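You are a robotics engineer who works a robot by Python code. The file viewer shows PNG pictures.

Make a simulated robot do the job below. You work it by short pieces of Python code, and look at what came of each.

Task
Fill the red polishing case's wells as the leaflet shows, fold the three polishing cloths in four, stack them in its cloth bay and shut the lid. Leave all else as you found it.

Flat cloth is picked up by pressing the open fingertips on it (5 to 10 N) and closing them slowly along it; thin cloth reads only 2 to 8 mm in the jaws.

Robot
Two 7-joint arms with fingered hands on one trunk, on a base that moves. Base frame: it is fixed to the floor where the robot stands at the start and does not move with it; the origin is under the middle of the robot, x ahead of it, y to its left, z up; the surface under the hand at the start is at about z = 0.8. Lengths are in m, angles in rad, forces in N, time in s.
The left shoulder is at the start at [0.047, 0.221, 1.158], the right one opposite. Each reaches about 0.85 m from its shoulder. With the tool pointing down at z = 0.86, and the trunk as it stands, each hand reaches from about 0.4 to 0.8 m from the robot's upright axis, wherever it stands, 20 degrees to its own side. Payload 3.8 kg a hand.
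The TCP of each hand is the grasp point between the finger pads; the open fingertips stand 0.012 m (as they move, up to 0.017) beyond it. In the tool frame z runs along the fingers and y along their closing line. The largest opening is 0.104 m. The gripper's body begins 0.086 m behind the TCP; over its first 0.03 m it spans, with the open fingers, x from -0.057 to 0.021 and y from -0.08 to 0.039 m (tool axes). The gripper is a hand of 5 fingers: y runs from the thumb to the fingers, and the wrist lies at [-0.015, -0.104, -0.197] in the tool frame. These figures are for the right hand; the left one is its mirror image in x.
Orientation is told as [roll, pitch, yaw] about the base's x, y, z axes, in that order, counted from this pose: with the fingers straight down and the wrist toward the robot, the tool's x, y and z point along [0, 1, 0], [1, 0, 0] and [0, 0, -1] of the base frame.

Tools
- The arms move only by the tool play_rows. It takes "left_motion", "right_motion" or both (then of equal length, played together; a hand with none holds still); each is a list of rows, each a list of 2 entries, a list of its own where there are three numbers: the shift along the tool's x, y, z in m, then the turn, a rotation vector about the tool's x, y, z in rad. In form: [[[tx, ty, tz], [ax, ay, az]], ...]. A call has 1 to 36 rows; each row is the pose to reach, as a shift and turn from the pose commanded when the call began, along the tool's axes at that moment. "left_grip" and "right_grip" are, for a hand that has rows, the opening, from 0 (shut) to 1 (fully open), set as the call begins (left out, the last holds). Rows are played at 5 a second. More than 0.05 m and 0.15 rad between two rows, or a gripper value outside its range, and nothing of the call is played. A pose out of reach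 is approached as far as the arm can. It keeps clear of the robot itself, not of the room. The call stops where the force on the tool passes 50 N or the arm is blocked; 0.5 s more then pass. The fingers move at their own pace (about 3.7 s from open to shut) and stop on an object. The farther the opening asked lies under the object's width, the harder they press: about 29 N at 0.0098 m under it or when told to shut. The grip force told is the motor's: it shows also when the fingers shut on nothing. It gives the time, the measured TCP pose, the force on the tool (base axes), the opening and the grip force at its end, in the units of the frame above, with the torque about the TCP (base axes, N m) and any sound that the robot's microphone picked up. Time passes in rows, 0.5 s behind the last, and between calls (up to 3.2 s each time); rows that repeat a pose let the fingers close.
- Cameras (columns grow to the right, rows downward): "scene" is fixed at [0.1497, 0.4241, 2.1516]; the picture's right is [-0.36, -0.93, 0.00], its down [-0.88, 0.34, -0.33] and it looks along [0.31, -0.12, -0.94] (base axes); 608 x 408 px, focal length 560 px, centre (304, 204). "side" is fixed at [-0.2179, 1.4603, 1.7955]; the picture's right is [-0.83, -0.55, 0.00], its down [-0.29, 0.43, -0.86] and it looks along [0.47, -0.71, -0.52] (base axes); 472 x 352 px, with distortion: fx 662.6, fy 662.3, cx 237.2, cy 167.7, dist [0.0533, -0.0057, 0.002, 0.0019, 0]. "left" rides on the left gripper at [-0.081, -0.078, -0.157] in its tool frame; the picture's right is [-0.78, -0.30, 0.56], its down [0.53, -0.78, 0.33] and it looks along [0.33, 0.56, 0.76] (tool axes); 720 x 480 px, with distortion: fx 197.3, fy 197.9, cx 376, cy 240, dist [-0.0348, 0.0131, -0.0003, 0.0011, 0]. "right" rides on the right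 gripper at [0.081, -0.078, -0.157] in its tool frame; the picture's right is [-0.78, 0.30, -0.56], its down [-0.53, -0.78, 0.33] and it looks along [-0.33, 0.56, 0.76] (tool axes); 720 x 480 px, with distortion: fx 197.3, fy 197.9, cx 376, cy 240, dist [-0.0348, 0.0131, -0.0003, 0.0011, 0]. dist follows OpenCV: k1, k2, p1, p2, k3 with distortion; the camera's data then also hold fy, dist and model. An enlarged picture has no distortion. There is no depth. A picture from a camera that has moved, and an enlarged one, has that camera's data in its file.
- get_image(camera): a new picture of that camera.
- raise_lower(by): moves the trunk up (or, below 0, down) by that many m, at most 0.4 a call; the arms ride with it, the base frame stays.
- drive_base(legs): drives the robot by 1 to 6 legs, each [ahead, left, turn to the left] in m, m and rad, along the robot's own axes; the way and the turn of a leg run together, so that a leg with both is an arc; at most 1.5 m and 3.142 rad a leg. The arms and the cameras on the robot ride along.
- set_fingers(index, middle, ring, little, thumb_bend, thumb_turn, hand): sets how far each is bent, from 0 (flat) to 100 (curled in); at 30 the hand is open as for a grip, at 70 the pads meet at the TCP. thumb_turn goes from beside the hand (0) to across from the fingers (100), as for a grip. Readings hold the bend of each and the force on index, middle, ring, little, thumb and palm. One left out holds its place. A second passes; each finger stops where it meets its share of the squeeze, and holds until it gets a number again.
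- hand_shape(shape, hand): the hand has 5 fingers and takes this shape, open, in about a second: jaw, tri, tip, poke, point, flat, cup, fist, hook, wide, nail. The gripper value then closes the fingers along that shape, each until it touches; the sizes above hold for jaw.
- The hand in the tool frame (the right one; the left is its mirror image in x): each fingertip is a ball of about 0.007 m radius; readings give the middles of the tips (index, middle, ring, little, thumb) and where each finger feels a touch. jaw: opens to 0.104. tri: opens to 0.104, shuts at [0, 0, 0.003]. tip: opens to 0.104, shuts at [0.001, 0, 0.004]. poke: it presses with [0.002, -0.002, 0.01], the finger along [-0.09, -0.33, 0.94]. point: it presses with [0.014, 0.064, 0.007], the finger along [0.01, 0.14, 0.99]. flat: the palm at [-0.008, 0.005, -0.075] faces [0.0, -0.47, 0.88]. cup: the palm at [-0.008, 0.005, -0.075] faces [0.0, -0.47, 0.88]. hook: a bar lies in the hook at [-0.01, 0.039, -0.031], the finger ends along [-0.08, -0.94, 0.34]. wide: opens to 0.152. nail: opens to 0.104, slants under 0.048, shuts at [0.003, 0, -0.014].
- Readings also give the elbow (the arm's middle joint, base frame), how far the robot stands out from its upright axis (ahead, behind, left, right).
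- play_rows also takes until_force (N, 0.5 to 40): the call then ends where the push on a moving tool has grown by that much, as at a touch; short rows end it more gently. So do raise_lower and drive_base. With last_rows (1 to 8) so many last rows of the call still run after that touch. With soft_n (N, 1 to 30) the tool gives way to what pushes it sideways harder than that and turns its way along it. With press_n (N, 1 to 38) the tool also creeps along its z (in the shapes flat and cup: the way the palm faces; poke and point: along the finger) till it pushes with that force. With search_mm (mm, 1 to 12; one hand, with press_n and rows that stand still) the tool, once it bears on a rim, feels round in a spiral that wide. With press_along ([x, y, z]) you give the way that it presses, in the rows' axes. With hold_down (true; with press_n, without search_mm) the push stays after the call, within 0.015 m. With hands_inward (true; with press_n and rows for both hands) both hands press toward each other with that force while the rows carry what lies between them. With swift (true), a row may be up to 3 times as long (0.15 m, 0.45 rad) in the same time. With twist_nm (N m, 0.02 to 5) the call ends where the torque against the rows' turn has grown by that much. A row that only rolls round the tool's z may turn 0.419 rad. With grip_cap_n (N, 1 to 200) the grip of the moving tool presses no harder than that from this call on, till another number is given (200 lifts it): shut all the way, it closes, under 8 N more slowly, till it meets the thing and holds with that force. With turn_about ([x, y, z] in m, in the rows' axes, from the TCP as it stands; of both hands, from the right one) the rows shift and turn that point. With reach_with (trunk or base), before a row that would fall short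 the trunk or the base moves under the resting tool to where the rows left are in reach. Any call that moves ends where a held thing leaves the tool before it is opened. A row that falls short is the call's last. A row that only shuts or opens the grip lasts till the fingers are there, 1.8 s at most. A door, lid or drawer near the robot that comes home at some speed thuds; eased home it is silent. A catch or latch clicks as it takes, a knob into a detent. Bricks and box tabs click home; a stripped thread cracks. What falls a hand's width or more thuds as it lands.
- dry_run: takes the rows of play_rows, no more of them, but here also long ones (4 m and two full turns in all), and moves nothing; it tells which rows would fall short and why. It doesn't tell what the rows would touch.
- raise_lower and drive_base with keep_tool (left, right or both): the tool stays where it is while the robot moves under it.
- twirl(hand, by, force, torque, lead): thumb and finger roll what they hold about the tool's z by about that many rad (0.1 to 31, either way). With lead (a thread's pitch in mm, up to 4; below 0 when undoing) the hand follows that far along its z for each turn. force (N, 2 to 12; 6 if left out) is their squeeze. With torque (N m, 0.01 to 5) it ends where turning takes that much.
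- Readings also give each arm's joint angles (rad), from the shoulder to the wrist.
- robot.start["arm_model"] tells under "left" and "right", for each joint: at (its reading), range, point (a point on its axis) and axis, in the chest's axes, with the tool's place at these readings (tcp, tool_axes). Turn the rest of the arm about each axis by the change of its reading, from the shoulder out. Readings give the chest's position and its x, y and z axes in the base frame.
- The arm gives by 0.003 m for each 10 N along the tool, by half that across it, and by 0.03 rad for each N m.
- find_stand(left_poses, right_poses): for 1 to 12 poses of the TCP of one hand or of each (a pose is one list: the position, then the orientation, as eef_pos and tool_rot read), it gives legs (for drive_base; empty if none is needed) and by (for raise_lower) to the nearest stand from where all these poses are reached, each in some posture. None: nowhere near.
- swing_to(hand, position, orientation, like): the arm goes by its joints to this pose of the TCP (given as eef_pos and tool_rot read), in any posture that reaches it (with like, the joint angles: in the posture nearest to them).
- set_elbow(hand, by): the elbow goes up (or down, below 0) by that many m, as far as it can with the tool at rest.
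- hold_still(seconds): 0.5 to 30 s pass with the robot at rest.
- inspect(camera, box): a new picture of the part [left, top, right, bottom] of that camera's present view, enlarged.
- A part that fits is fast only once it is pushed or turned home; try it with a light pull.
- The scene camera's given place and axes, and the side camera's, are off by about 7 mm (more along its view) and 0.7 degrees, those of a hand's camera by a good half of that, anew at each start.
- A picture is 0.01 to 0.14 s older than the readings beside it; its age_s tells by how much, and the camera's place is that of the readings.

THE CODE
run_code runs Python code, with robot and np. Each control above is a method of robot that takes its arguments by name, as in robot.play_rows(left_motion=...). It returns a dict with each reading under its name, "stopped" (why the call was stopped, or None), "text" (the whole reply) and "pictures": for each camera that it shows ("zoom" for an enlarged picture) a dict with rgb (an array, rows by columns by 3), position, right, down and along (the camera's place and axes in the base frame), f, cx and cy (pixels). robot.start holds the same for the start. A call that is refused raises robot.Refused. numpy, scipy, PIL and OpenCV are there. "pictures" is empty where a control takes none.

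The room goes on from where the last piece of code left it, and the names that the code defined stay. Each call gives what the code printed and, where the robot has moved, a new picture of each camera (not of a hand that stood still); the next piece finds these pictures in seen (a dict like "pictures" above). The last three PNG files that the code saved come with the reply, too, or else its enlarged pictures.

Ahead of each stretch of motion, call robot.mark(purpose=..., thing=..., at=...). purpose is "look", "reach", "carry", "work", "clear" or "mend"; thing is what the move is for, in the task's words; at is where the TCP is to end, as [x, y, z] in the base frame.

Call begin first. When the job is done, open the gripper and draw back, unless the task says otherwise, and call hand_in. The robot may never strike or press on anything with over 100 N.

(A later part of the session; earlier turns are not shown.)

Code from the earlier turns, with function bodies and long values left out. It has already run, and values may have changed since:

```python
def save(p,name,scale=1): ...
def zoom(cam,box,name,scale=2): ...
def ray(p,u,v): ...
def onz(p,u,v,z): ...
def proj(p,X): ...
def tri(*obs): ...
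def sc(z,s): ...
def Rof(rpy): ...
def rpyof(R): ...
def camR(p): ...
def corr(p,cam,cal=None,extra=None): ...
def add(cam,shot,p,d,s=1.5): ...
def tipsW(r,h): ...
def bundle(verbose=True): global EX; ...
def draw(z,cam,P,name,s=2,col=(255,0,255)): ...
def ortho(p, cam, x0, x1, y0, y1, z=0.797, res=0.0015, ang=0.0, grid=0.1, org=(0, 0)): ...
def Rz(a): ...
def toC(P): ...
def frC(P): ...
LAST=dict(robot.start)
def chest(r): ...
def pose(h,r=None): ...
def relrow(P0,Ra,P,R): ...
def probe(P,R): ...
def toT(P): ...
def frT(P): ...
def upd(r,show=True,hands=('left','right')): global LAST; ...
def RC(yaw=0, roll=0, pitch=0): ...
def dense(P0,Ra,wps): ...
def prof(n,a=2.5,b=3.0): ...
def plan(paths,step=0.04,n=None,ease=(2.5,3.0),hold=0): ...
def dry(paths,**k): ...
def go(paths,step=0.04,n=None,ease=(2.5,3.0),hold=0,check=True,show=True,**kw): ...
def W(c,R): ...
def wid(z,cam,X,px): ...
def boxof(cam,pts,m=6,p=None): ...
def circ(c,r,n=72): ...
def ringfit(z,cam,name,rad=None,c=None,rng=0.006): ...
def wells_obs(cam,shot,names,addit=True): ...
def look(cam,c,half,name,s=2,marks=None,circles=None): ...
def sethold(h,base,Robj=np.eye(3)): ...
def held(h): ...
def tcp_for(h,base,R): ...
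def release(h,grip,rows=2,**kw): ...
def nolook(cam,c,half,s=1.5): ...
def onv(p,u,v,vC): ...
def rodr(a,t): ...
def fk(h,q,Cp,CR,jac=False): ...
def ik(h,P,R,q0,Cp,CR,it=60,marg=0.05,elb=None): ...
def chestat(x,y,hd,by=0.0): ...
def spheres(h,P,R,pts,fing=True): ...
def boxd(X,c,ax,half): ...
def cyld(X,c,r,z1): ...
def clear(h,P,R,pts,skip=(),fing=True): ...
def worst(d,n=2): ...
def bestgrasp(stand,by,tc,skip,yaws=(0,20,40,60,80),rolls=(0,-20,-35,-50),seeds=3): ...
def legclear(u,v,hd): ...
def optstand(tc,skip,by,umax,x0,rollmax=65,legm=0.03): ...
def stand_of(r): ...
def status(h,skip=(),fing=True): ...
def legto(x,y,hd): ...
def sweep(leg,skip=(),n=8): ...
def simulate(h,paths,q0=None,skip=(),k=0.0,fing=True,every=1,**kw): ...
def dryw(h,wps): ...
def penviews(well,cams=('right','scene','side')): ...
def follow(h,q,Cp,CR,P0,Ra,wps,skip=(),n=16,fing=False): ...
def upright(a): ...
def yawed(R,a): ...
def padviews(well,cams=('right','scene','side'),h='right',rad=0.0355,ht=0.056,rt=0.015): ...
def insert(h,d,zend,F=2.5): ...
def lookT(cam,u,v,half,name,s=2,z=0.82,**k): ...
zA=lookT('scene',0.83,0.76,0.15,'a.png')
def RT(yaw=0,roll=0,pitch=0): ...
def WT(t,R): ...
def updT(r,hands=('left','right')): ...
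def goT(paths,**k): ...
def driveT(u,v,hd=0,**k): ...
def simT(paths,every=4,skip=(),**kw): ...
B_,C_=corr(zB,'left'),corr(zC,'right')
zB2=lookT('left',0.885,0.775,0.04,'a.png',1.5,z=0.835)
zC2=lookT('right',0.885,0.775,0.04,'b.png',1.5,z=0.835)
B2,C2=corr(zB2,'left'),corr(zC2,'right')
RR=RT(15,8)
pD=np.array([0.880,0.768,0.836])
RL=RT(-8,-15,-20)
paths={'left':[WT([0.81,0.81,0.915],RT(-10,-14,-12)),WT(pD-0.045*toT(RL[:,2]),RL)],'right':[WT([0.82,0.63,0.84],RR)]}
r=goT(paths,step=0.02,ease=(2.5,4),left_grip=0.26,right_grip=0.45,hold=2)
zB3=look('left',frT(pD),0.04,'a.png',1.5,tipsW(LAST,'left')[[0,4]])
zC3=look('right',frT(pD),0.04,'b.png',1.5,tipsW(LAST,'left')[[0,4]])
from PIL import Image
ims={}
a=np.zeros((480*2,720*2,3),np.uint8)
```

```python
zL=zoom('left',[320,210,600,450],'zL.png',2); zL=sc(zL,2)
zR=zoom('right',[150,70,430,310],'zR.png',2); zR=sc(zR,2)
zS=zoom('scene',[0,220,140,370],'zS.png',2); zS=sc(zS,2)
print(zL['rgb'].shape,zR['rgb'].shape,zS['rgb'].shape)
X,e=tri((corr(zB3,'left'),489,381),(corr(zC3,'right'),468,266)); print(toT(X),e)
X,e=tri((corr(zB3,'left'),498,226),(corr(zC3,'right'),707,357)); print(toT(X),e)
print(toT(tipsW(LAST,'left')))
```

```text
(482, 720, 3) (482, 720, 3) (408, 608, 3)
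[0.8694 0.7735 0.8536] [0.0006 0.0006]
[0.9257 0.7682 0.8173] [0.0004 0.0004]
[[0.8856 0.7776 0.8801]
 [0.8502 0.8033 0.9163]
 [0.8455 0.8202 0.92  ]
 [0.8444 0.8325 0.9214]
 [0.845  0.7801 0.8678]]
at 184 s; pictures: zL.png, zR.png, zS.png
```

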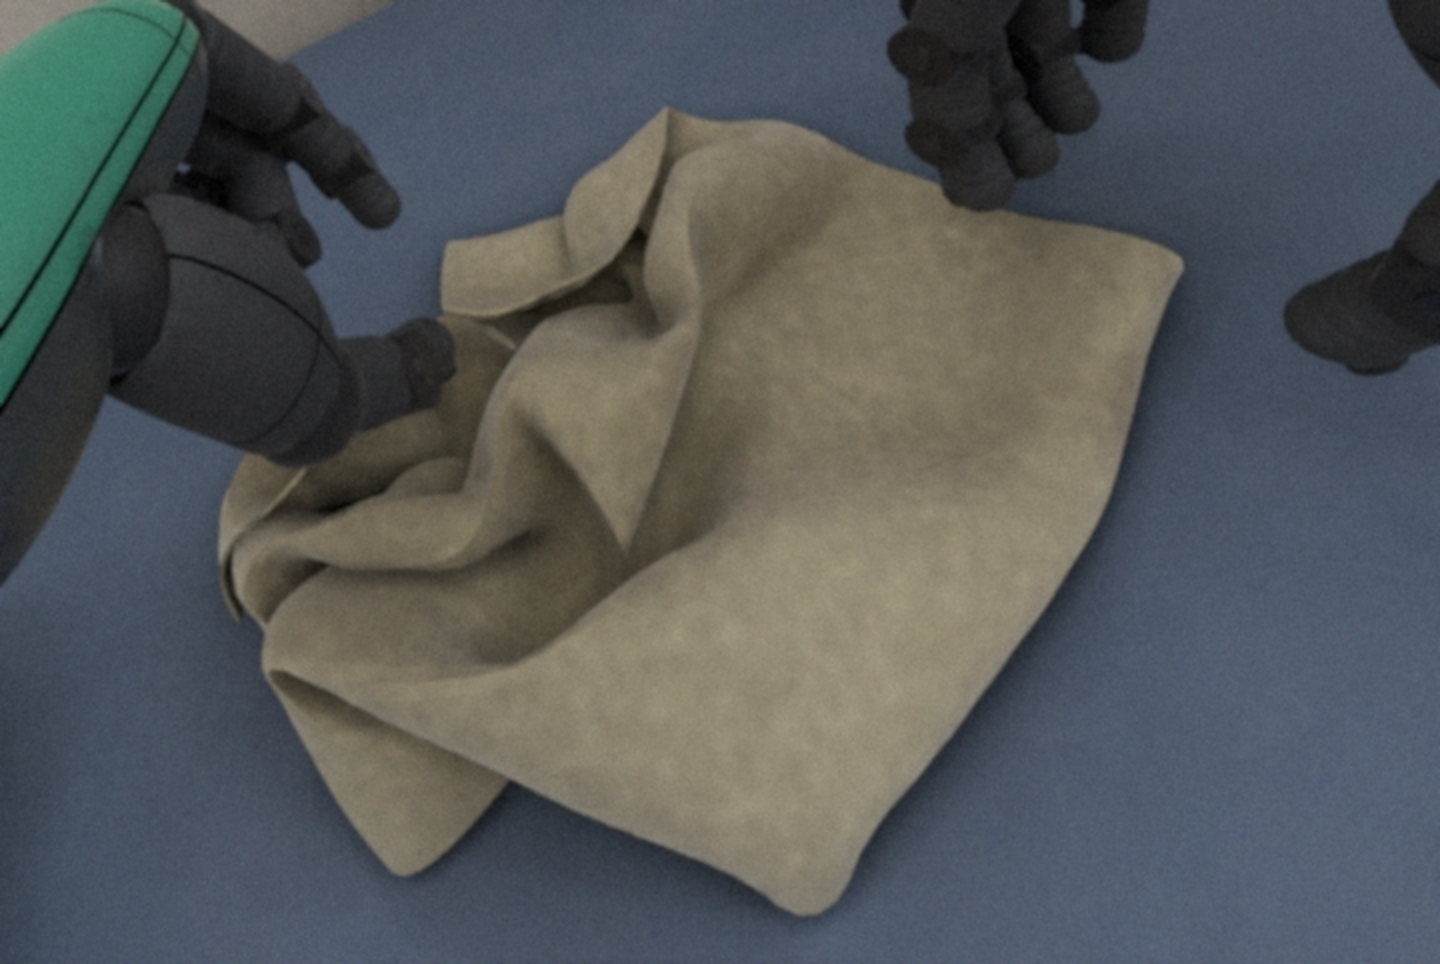

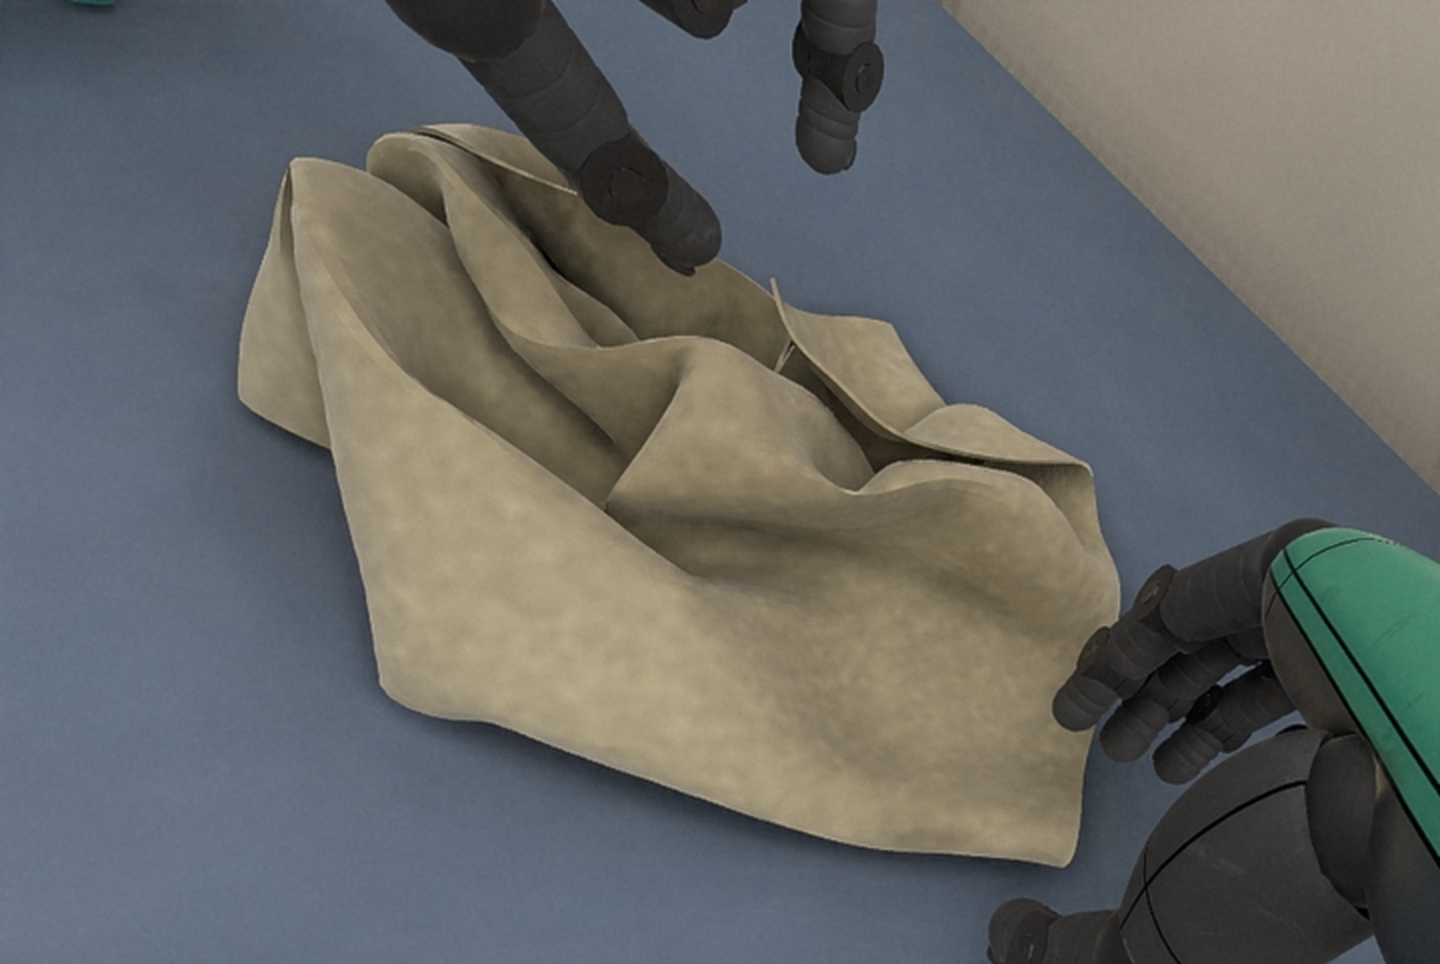

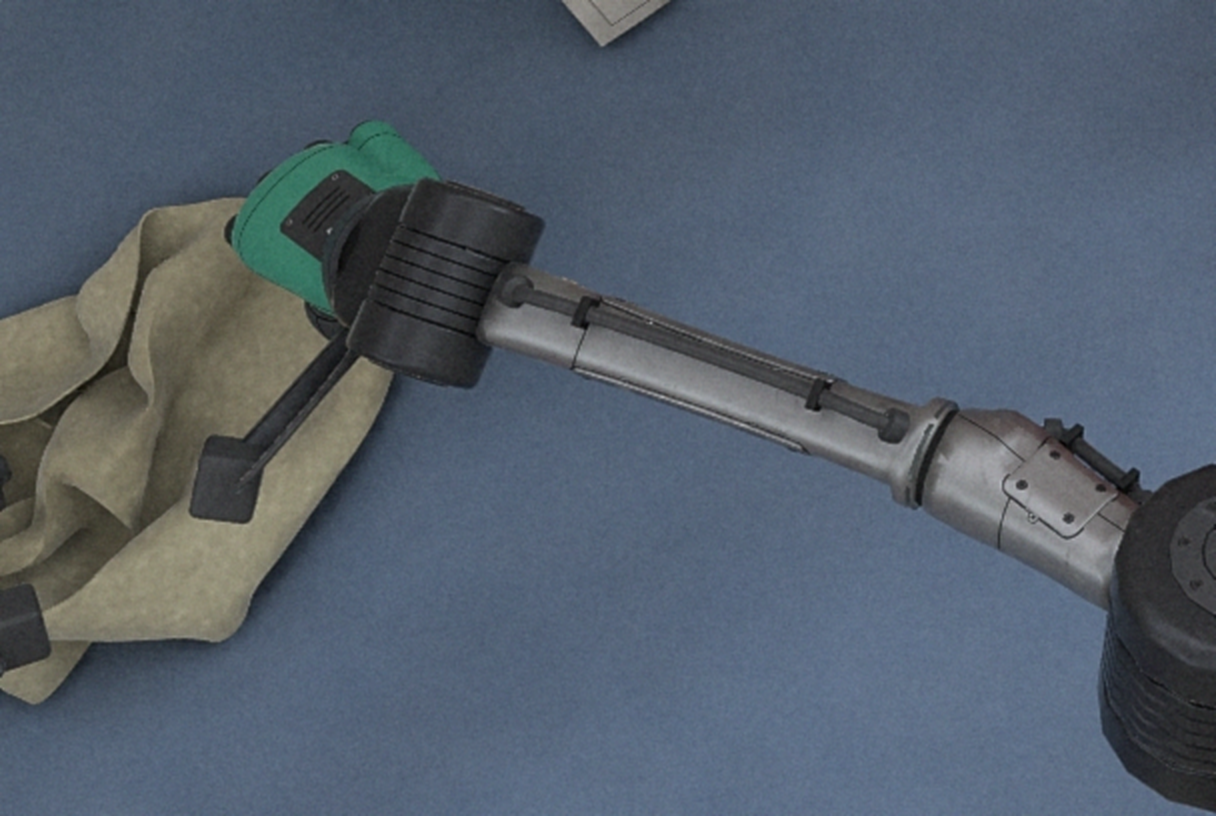

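```python
qL,qR=corr(zL,'left'),corr(zR,'right')
for nm,a,b in [('Lindex',(376,203),(825,146)),('Lthumb',(430,345),(694,238)),('D',(443,314),(772,279)),('Dfoot',(447,242),(892,324)),('A',(1184,264),(1070,866)),('Rindex',(978,180),(1082,703)),('kink',(667,108),(1090,467))]:
    X,e=tri((qL,*a),(qR,*b)); print(nm,np.round(toT(X),4),np.round(e,4))
print(toT(tipsW(LAST,'left'))[[0,4]]); print(toT(tipsW(LAST,'right')))
print(np.round(proj(qL,tipsW(LAST,'left')[[0,4]])),np.round(proj(qR,tipsW(LAST,'left')[[0,4]])))
print(np.round(proj(qL,tipsW(LAST,'right')[[0,4]])),np.round(proj(qR,tipsW(LAST,'right')[[0,4]])))
```

```text
Lindex [0.8849 0.7765 0.8841] [0.0006 0.0006]
Lthumb [0.8476 0.7772 0.8709] [0.0003 0.0003]
D [0.8699 0.7741 0.853 ] [0.0007 0.0007]
Dfoot [0.926  0.7687 0.8173] [0.0003 0.0003]
A [0.8174 0.6165 0.8228] [0. 0.]
Rindex [0.8446 0.6429 0.8432] [0.0002 0.0002]
kink [0.9144 0.6859 0.8412] [0.0002 0.0002]
[[0.8856 0.7776 0.8801]
 [0.845  0.7801 0.8678]]
[[0.847  0.6431 0.8365]
 [0.8529 0.6279 0.8343]
 [0.8572 0.6121 0.8356]
 [0.8633 0.5955 0.8458]
 [0.7892 0.6219 0.8366]]
[[378. 215.]
 [427. 368.]] [[822. 156.]
 [675. 243.]]
[[ 968.  193.]
 [1331.  339.]] [[1075.  706.]
 [1016.  934.]]
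at 184 s; pictures: none, as the robot has not moved
```

```python
zL2=lookT('left',0.88,0.765,0.035,'zL.png',2,z=0.84)
zR2=lookT('right',0.88,0.765,0.035,'zR.png',2,z=0.84)
```

```text
at 184 s; pictures: zL.png, zR.png
```

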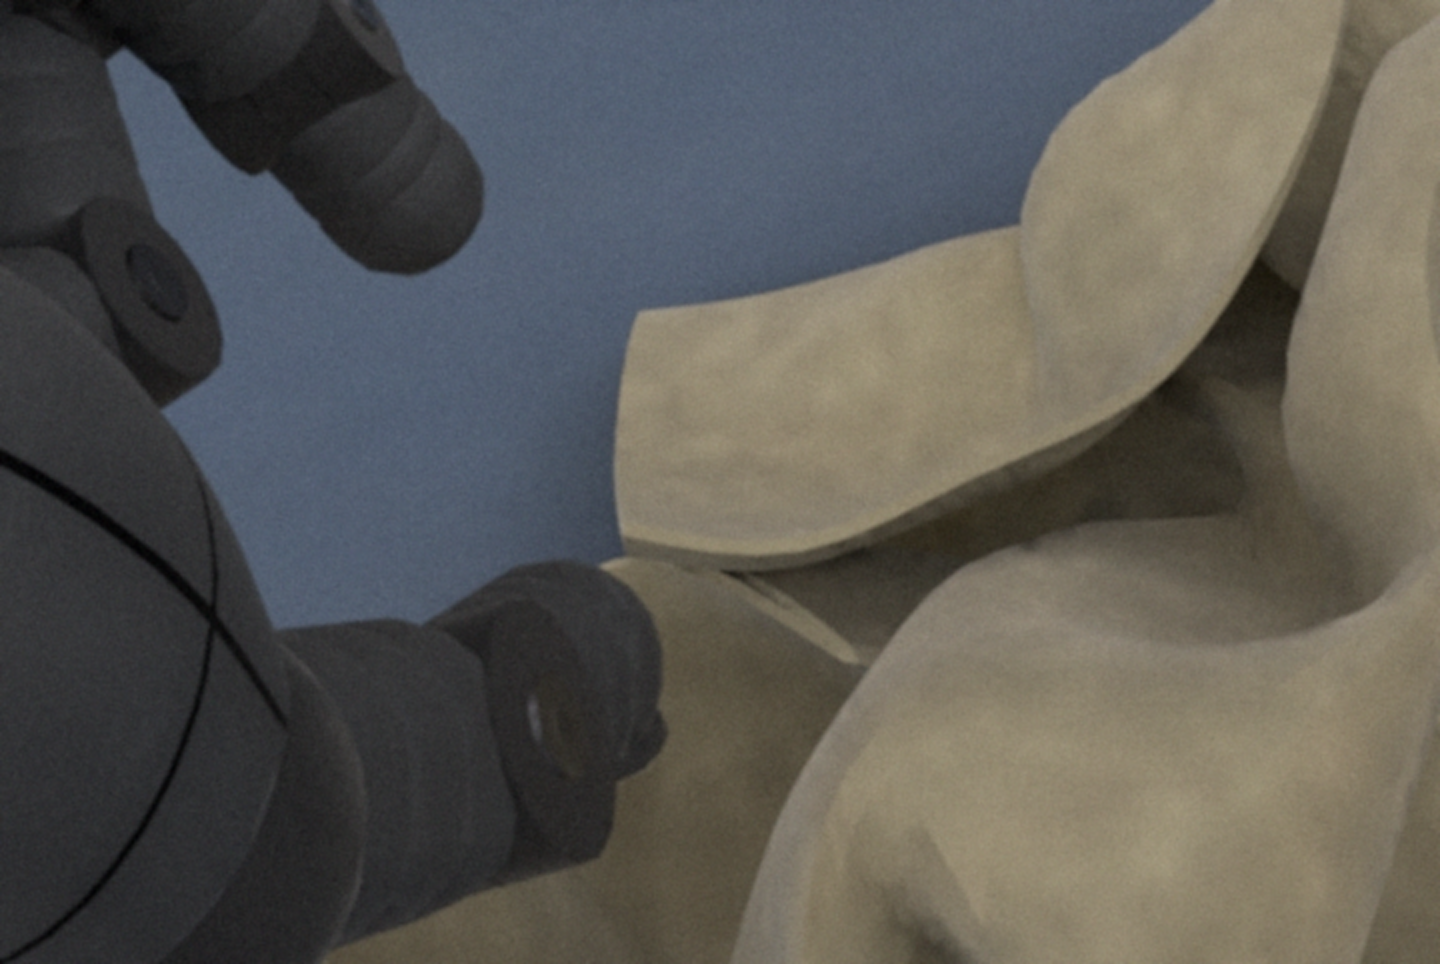

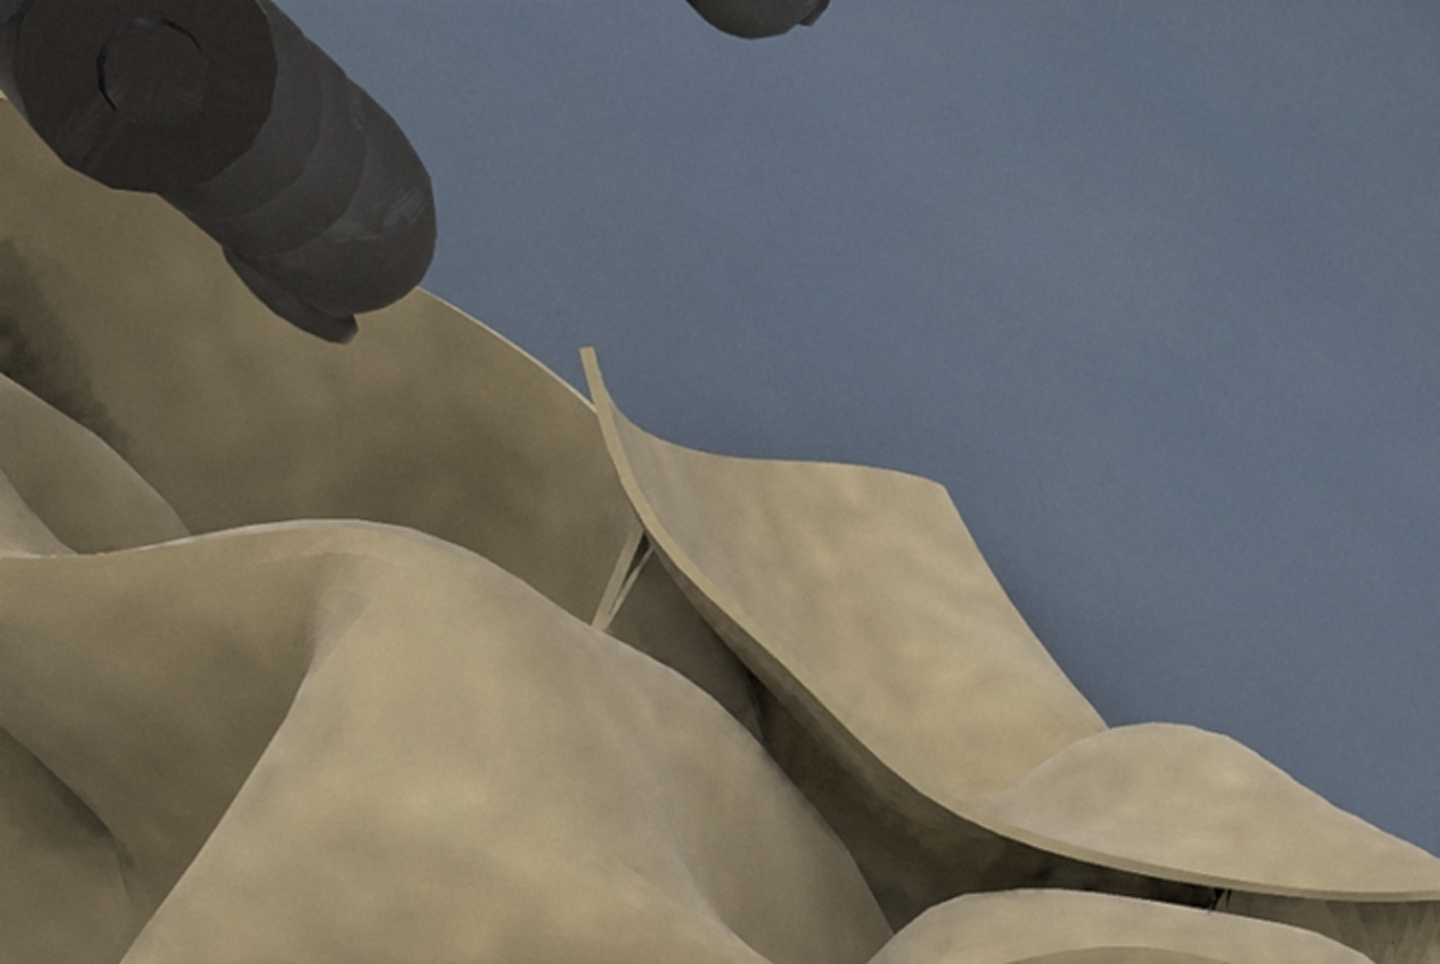

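```python
def curve3(qa,pa,qb,pb,n=200):
    pb=np.array(pb,float); s=np.r_[0,np.cumsum(np.linalg.norm(np.diff(pb,axis=0),axis=1))]
    B=np.stack([np.interp(np.linspace(0,s[-1],n),s,pb[:,k]) for k in range(2)],1); out=[]
    for a in pa:
        es=[tri((qa,*a),(qb,*b)) for b in B]; k=int(np.argmin([e[1].sum() for e in es])); out.append(np.r_[toT(es[k][0]),es[k][1][0]])
    return np.round(np.array(out),4)
qL,qR=corr(zL2,'left'),corr(zR2,'right')
print(curve3(qL,[(625,548),(680,557),(740,563),(850,540),(1000,475),(1160,385)],qR,[(587,350),(620,470),(660,540),(760,660),(900,780),(1000,830),(1200,885)]))
print(curve3(qL,[(625,548),(617,510),(614,470),(620,390),(638,312)],qR,[(587,350),(620,415),(680,447),(800,460),(945,487)]))
print(curve3(qL,[(610,562),(680,565),(740,575),(800,610),(860,660)],qR,[(420,290),(520,345),(595,410),(635,520),(598,625)]))
```

```text
[[0.8738 0.7745 0.8468 0.    ]
 [0.8719 0.7706 0.845  0.    ]
 [0.8928 0.7687 0.8138 0.    ]
 [0.8615 0.7569 0.8515 0.0002]
 [0.8386 0.7455 0.8811 0.    ]
 [0.8669 0.7289 0.8452 0.    ]]
[[0.8779 0.7751 0.8419 0.0001]
 [0.89   0.7759 0.8321 0.    ]
 [0.8974 0.7752 0.8286 0.    ]
 [0.9111 0.7725 0.8232 0.    ]
 [0.9241 0.7681 0.8186 0.    ]]
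[[0.8771 0.7769 0.8415 0.0002]
 [0.8578 0.769  0.8621 0.    ]
 [0.8451 0.7641 0.8746 0.    ]
 [0.8657 0.7634 0.8401 0.    ]
 [0.8603 0.7606 0.8388 0.0004]]
at 184 s; pictures: none, as the robot has not moved
```

```python
RL=RT(-8,-15,-20); RR=RT(15,8)
paths={'left':[WT([0.882,0.769,0.8445],RL)],'right':[WT([0.822,0.632,0.817],RR)]}
simT(paths,step=0.012)
robot.mark(purpose='reach',thing='beige polishing cloth, two corners',at=list(frT([0.882,0.769,0.8445])))
r=goT(paths,step=0.012)
zL2=lookT('left',0.88,0.765,0.035,'zL.png',1,z=0.84)
zR2=lookT('right',0.88,0.765,0.035,'zR.png',1,z=0.84)
zR3=lookT('right',0.82,0.63,0.04,'zR3.png',1,z=0.815)
```

```text
sim rows 6 err 0.000 room (0.064, 'right', 5, 'table', 'hand') hands (0.014, 5, 'cam', 'cam') {'left': array([ 0.99,  0.2 , -0.54,  0.91,  0.57, -0.63,  0.26]), 'right': array([ 1.25,  0.15, -1.08,  0.79,  0.89, -0.87,  0.36])}
t=185.4 stopped=None
 left T[0.8813 0.7687 0.8445] rot[-16.1 -19.5  -2.5] F[-0.3 -0.   0.3] w=0.0249 ff=0.1 [0.0, 0.1, 0.1, 0.0, 0.0, 0.1] elb[0.4  0.92 0.99] q[ 0.99  0.2  -0.53  0.92  0.57 -0.62  0.26]
 right T[0.8223 0.6326 0.8173] rot[ 8.   0.1 14.9] F[ 0.4 -0.2  1.3] w=0.0471 ff=0.1 [0.0, 0.0, 0.0, 0.0, 0.0, 0.0] elb[0.44 0.42 1.04] q[ 1.25  0.14 -1.07  0.78  0.88 -0.88  0.35]
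at 185 s; pictures: scene, right, left, side, zL.png, zR.png, zR3.png
```

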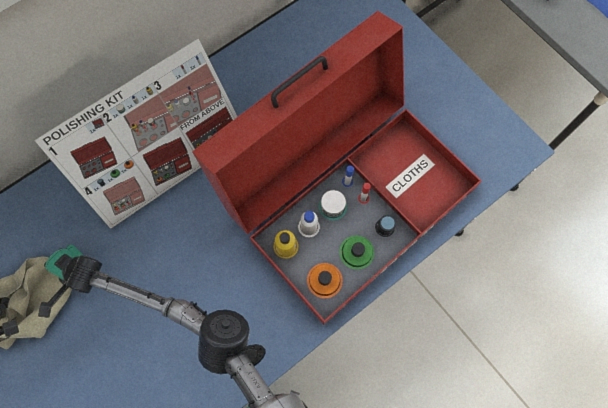

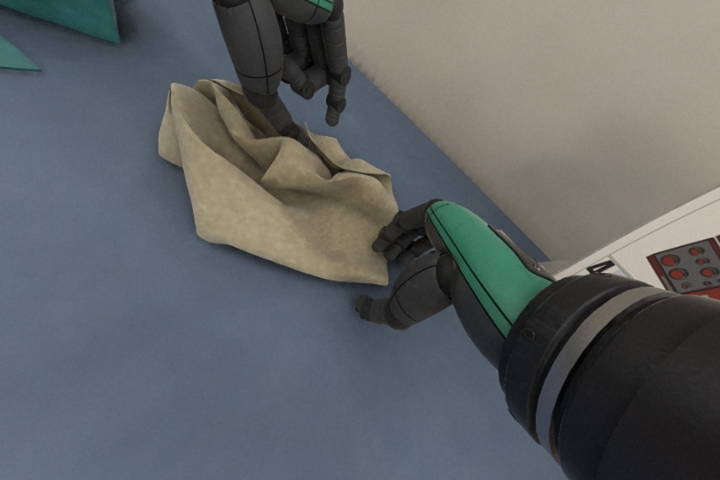

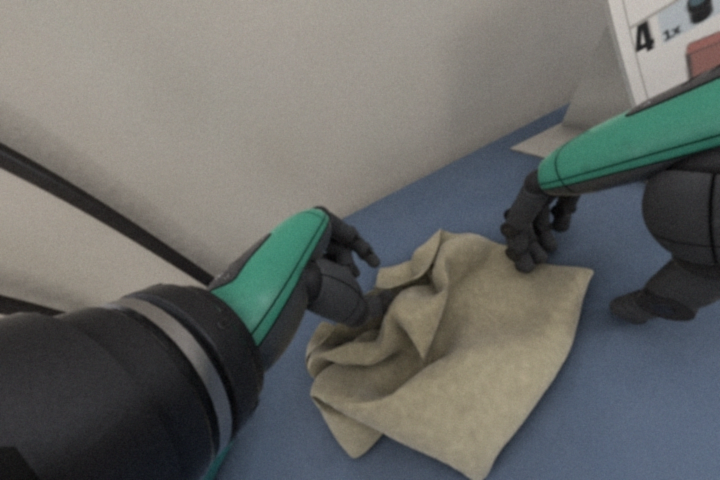

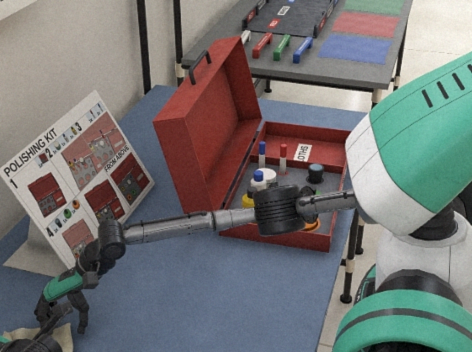

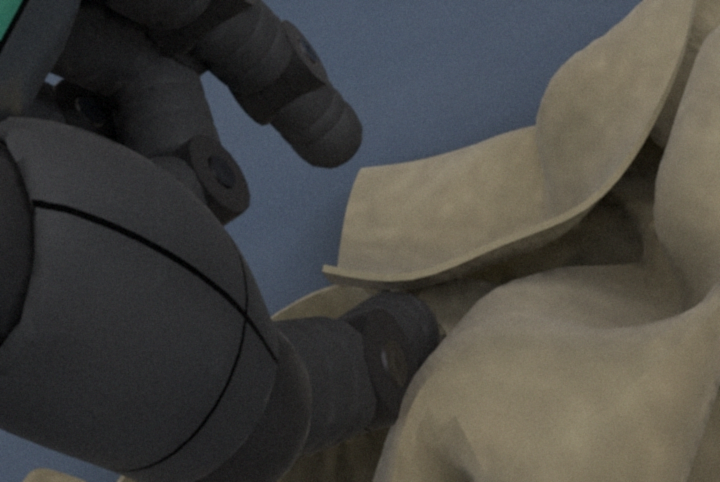

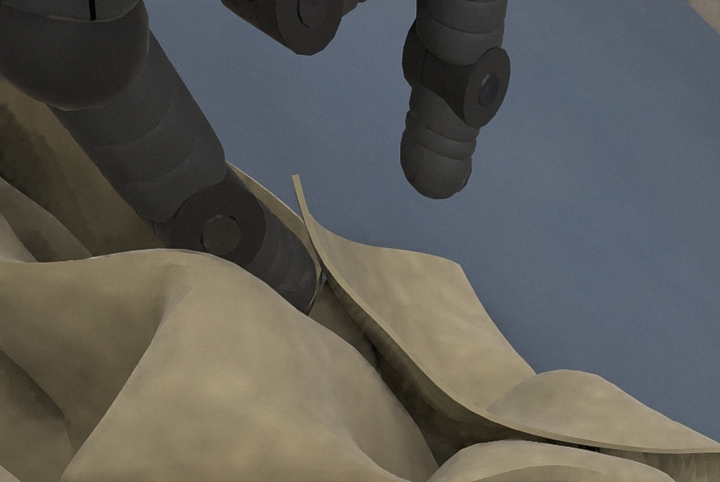

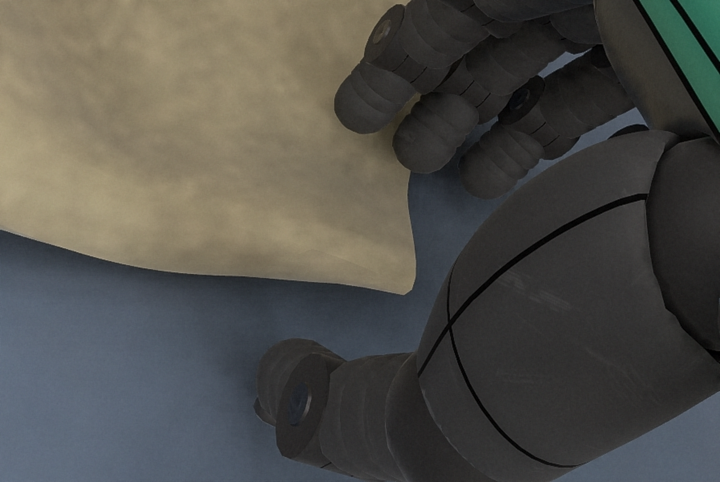

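```python
r=goT({'left':[WT([0.8825,0.769,0.8465],RL)]},n=2,hold=3,left_grip=0.0,grip_cap_n=15)
zL2=lookT('left',0.88,0.765,0.035,'zL.png',1,z=0.84)
zR2=lookT('right',0.88,0.765,0.035,'zR.png',1,z=0.84)
print(r['left_fingertips'],r.get('left_touch'))
```

```text
t=186.9 stopped=None
 left T[0.8831 0.7687 0.8469] rot[-16.1 -19.5  -2.5] F[-0.3 -0.1  0.2] w=0.0000 ff=14.3 [0.0, 0.0, 0.0, 0.0, 0.1, 0.1] elb[0.4  0.92 0.99] q[ 1.    0.2  -0.53  0.91  0.57 -0.63  0.25]
  * left_mean force: [-0.29, -0.02, 0.15]
  * right_mean force: [0.4, 0.07, 1.69]
[[-0.0017, 0.0032, 0.004], [0.01, -0.0029, -0.0468], [0.0245, -0.0069, -0.0564], [0.0357, -0.0081, -0.0617], [-0.0005, -0.0094, 0.0056]] None
at 187 s; pictures: scene, left, side, zL.png, zR.png
```

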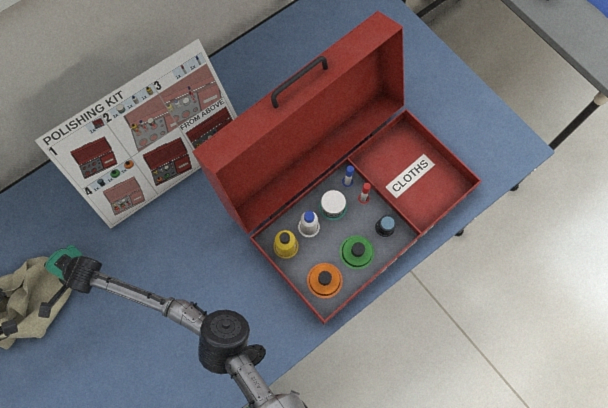

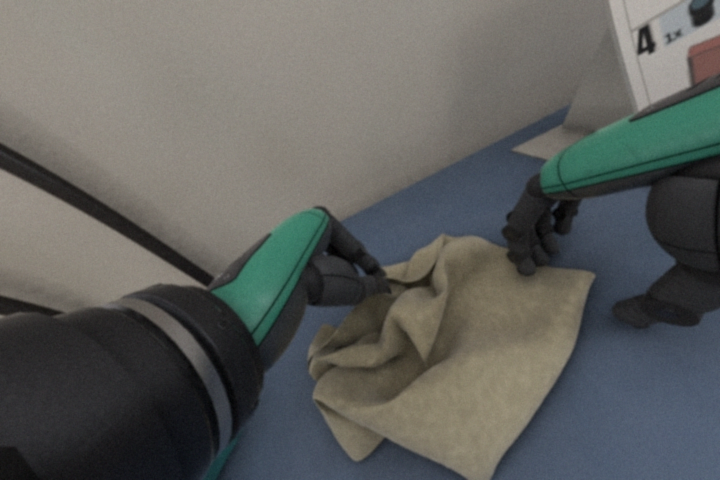

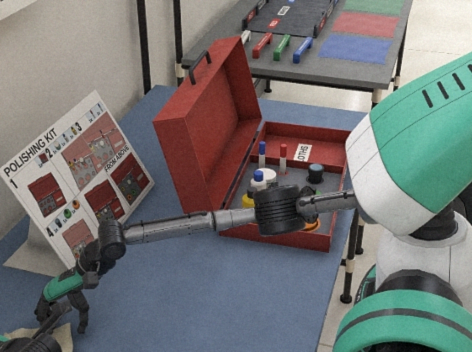

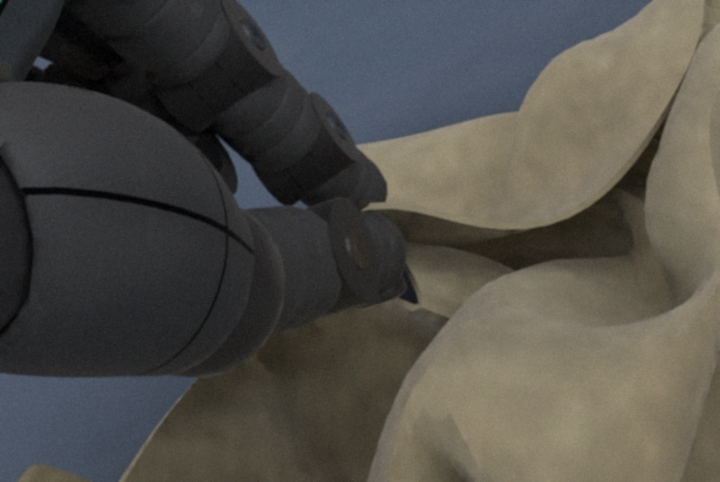

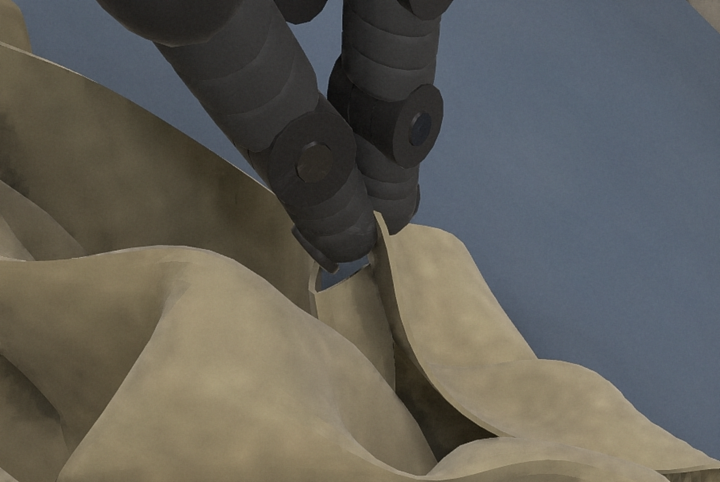

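```python
zL2=lookT('left',0.881,0.768,0.018,'zL.png',1.5,z=0.843)
zR2=lookT('right',0.881,0.768,0.018,'zR.png',1.5,z=0.843,marks=tipsW(LAST,'left')[[0,4]]+frT([0.001,-0.002,0.004]))
zS=lookT('scene',0.881,0.74,0.06,'zS.png',1.5,z=0.843)
```

```text
at 187 s; pictures: zL.png, zR.png, zS.png
```

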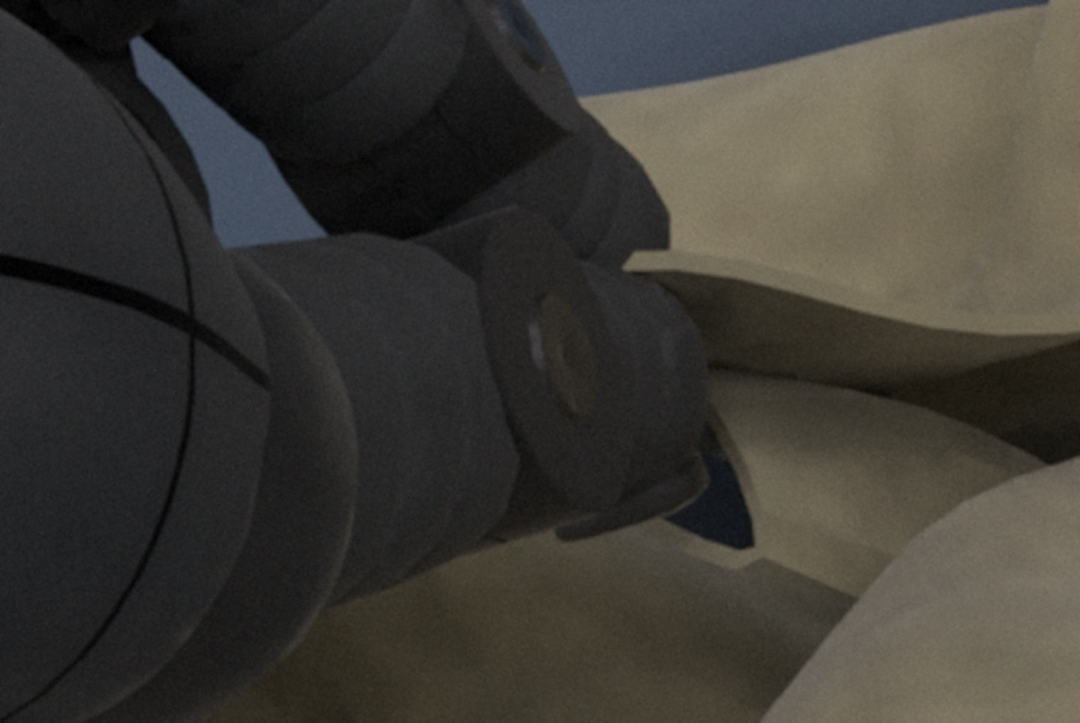

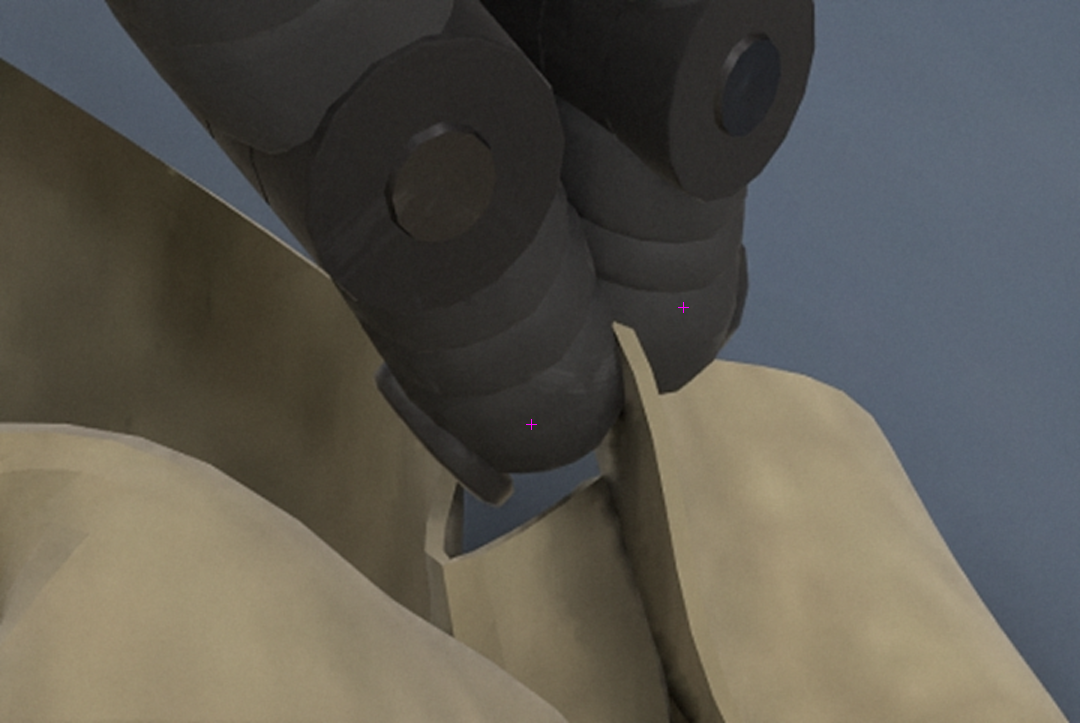

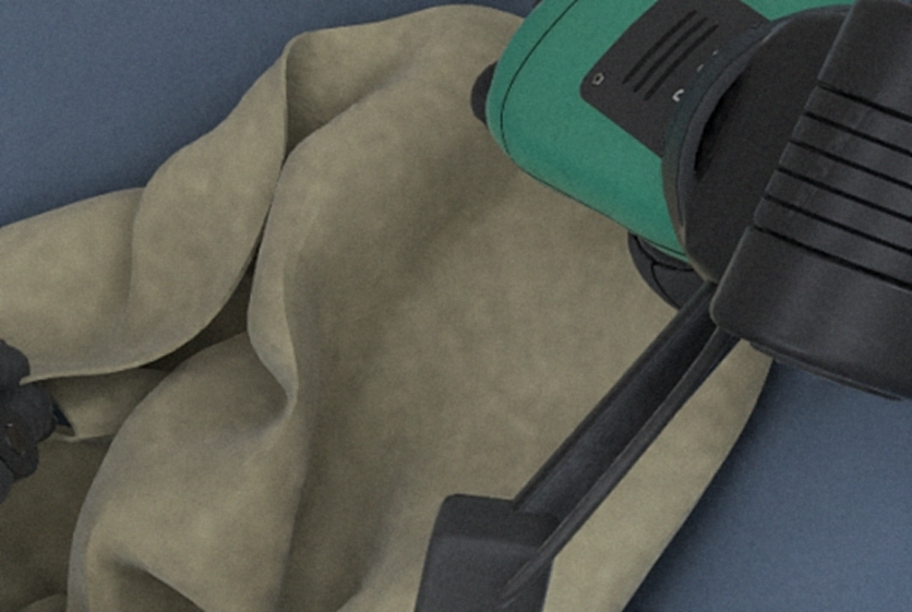

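```python
qL,qR=corr(zL2,'left'),corr(zR2,'right')
for nm,a,b in [('D',(627,260),(620,325)),('turn',(752,550),(445,562)),('thumb',(630,390),(531,400))]:
    X,e=tri((qL,*a),(qR,*b)); print(nm,np.round(toT(X),4),np.round(e,4))
print(toT(tipsW(LAST,'left'))[[0,4]])
zL3=lookT('left',0.885,0.745,0.045,'zL.png',2,z=0.835)
zR3=lookT('right',0.885,0.745,0.045,'zR.png',2,z=0.835)
print(toT(qL['position']),toT(qR['position']))
```

```text
D [0.8768 0.7605 0.854 ] [0.0001 0.0001]
turn [0.8665 0.7614 0.8394] [0.0002 0.0002]
thumb [0.875  0.764  0.8462] [0.0001 0.0001]
[[0.8871 0.7658 0.8448]
 [0.8759 0.767  0.8388]]
[0.7512 0.74   0.9875] [0.7293 0.6674 0.9825]
at 187 s; pictures: zL.png, zR.png
```

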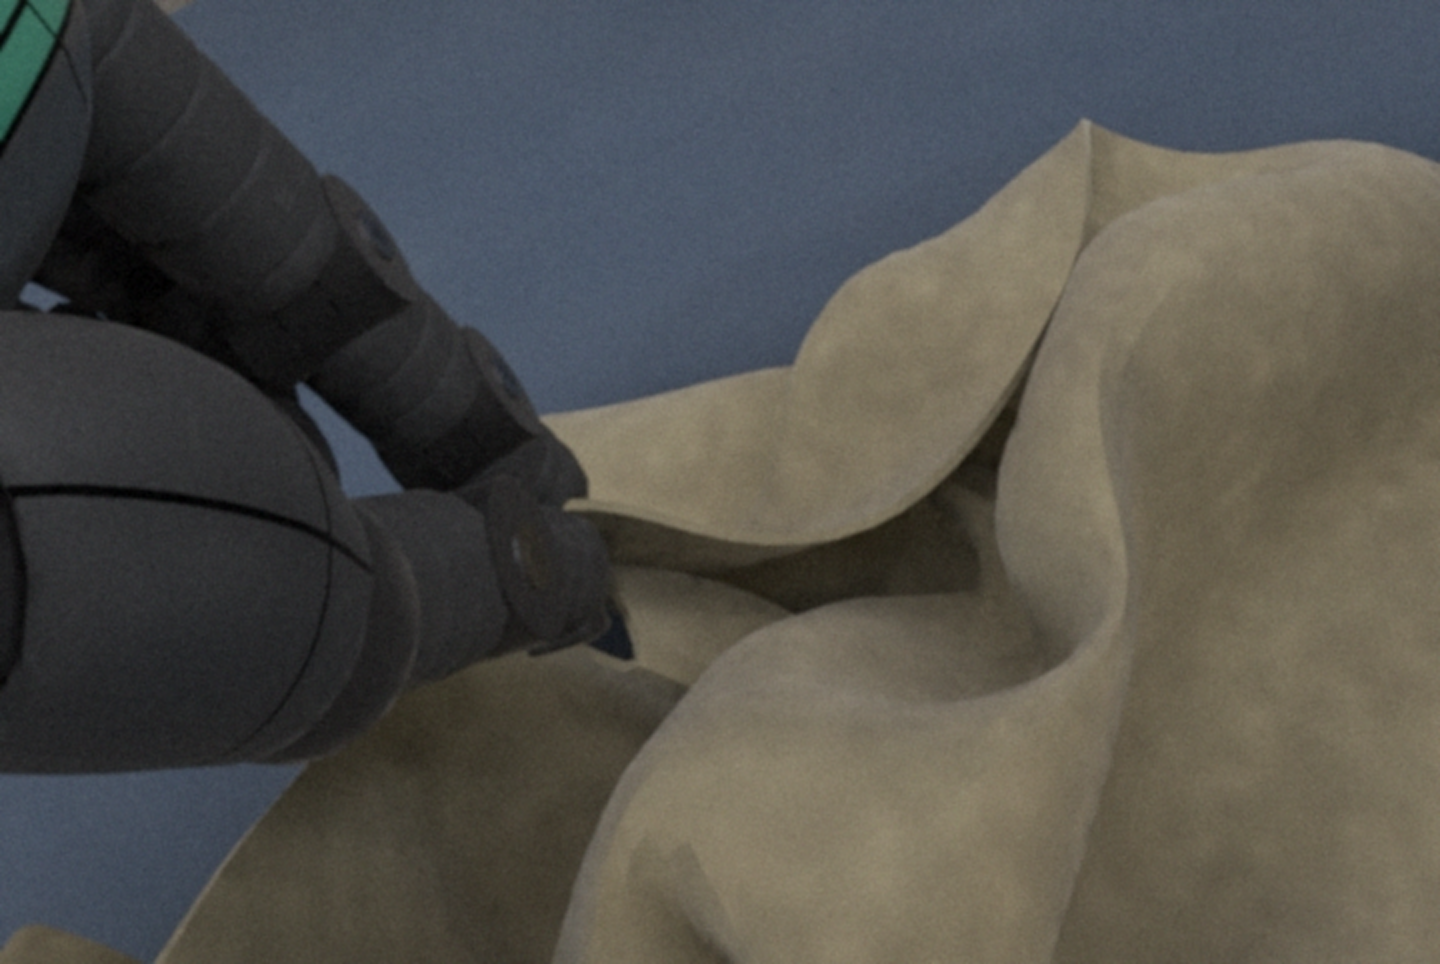

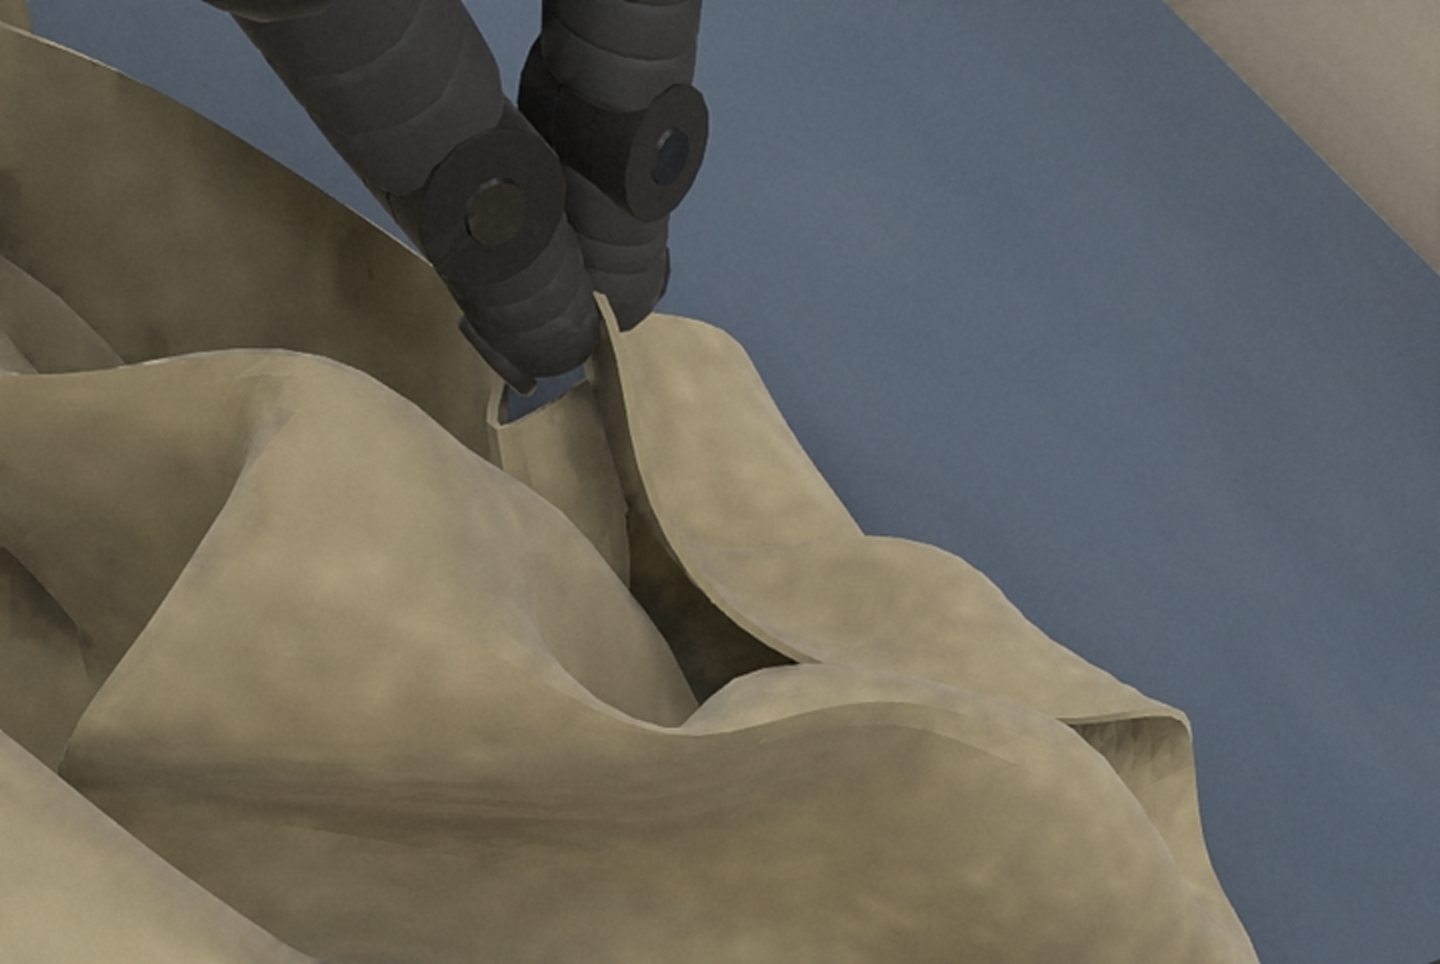

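```python
Z=[[0,0,0],[0,0,0]]
r=updT(robot.play_rows(right_motion=[Z]*4,press_n=6),('right',))
r=updT(robot.play_rows(right_motion=[Z]*9,right_grip=0.0,press_n=6,grip_cap_n=200),('right',))
print(r['right_fingertips'],r.get('right_touch'))
zL2=lookT('left',0.82,0.63,0.04,'zL.png',1.5,z=0.815)
zR2=lookT('right',0.82,0.63,0.04,'zR.png',1.5,z=0.815)
```

```text
t=188.2 stopped=None
 right T[0.8228 0.6323 0.8164] rot[ 7.9 -0.2 14.9] F[ 0.3 -1.   5.2] w=0.0471 ff=0.0 [0.1, 0.0, 0.0, 0.1, 0.0, 0.1] elb[0.44 0.42 1.04] q[ 1.25  0.14 -1.07  0.78  0.88 -0.87  0.35]
  * left_mean force: [-0.34, -0.01, 0.12]
  * right_mean force: [0.5, -0.13, 3.81]
t=192.4 stopped=None
 right T[0.8216 0.6323 0.8163] rot[ 8.  -0.2 15.1] F[-0.4  0.   6. ] w=0.0000 ff=28.5 [0.1, 0.0, 0.0, 0.0, 0.1, 0.1] elb[0.44 0.42 1.04] q[ 1.25  0.14 -1.07  0.79  0.88 -0.87  0.36]
  * left_mean force: [-0.33, 0.0, 0.12]
  * right_mean force: [-0.29, -0.16, 6.14]
[[0.0063, 0.0043, 0.0047], [-0.009, 0.0037, 0.0039], [-0.0276, 0.0004, 0.001], [-0.0422, 0.0028, -0.012], [-0.0003, -0.009, 0.0045]] None
at 192 s; pictures: scene, right, side, zL.png, zR.png
```

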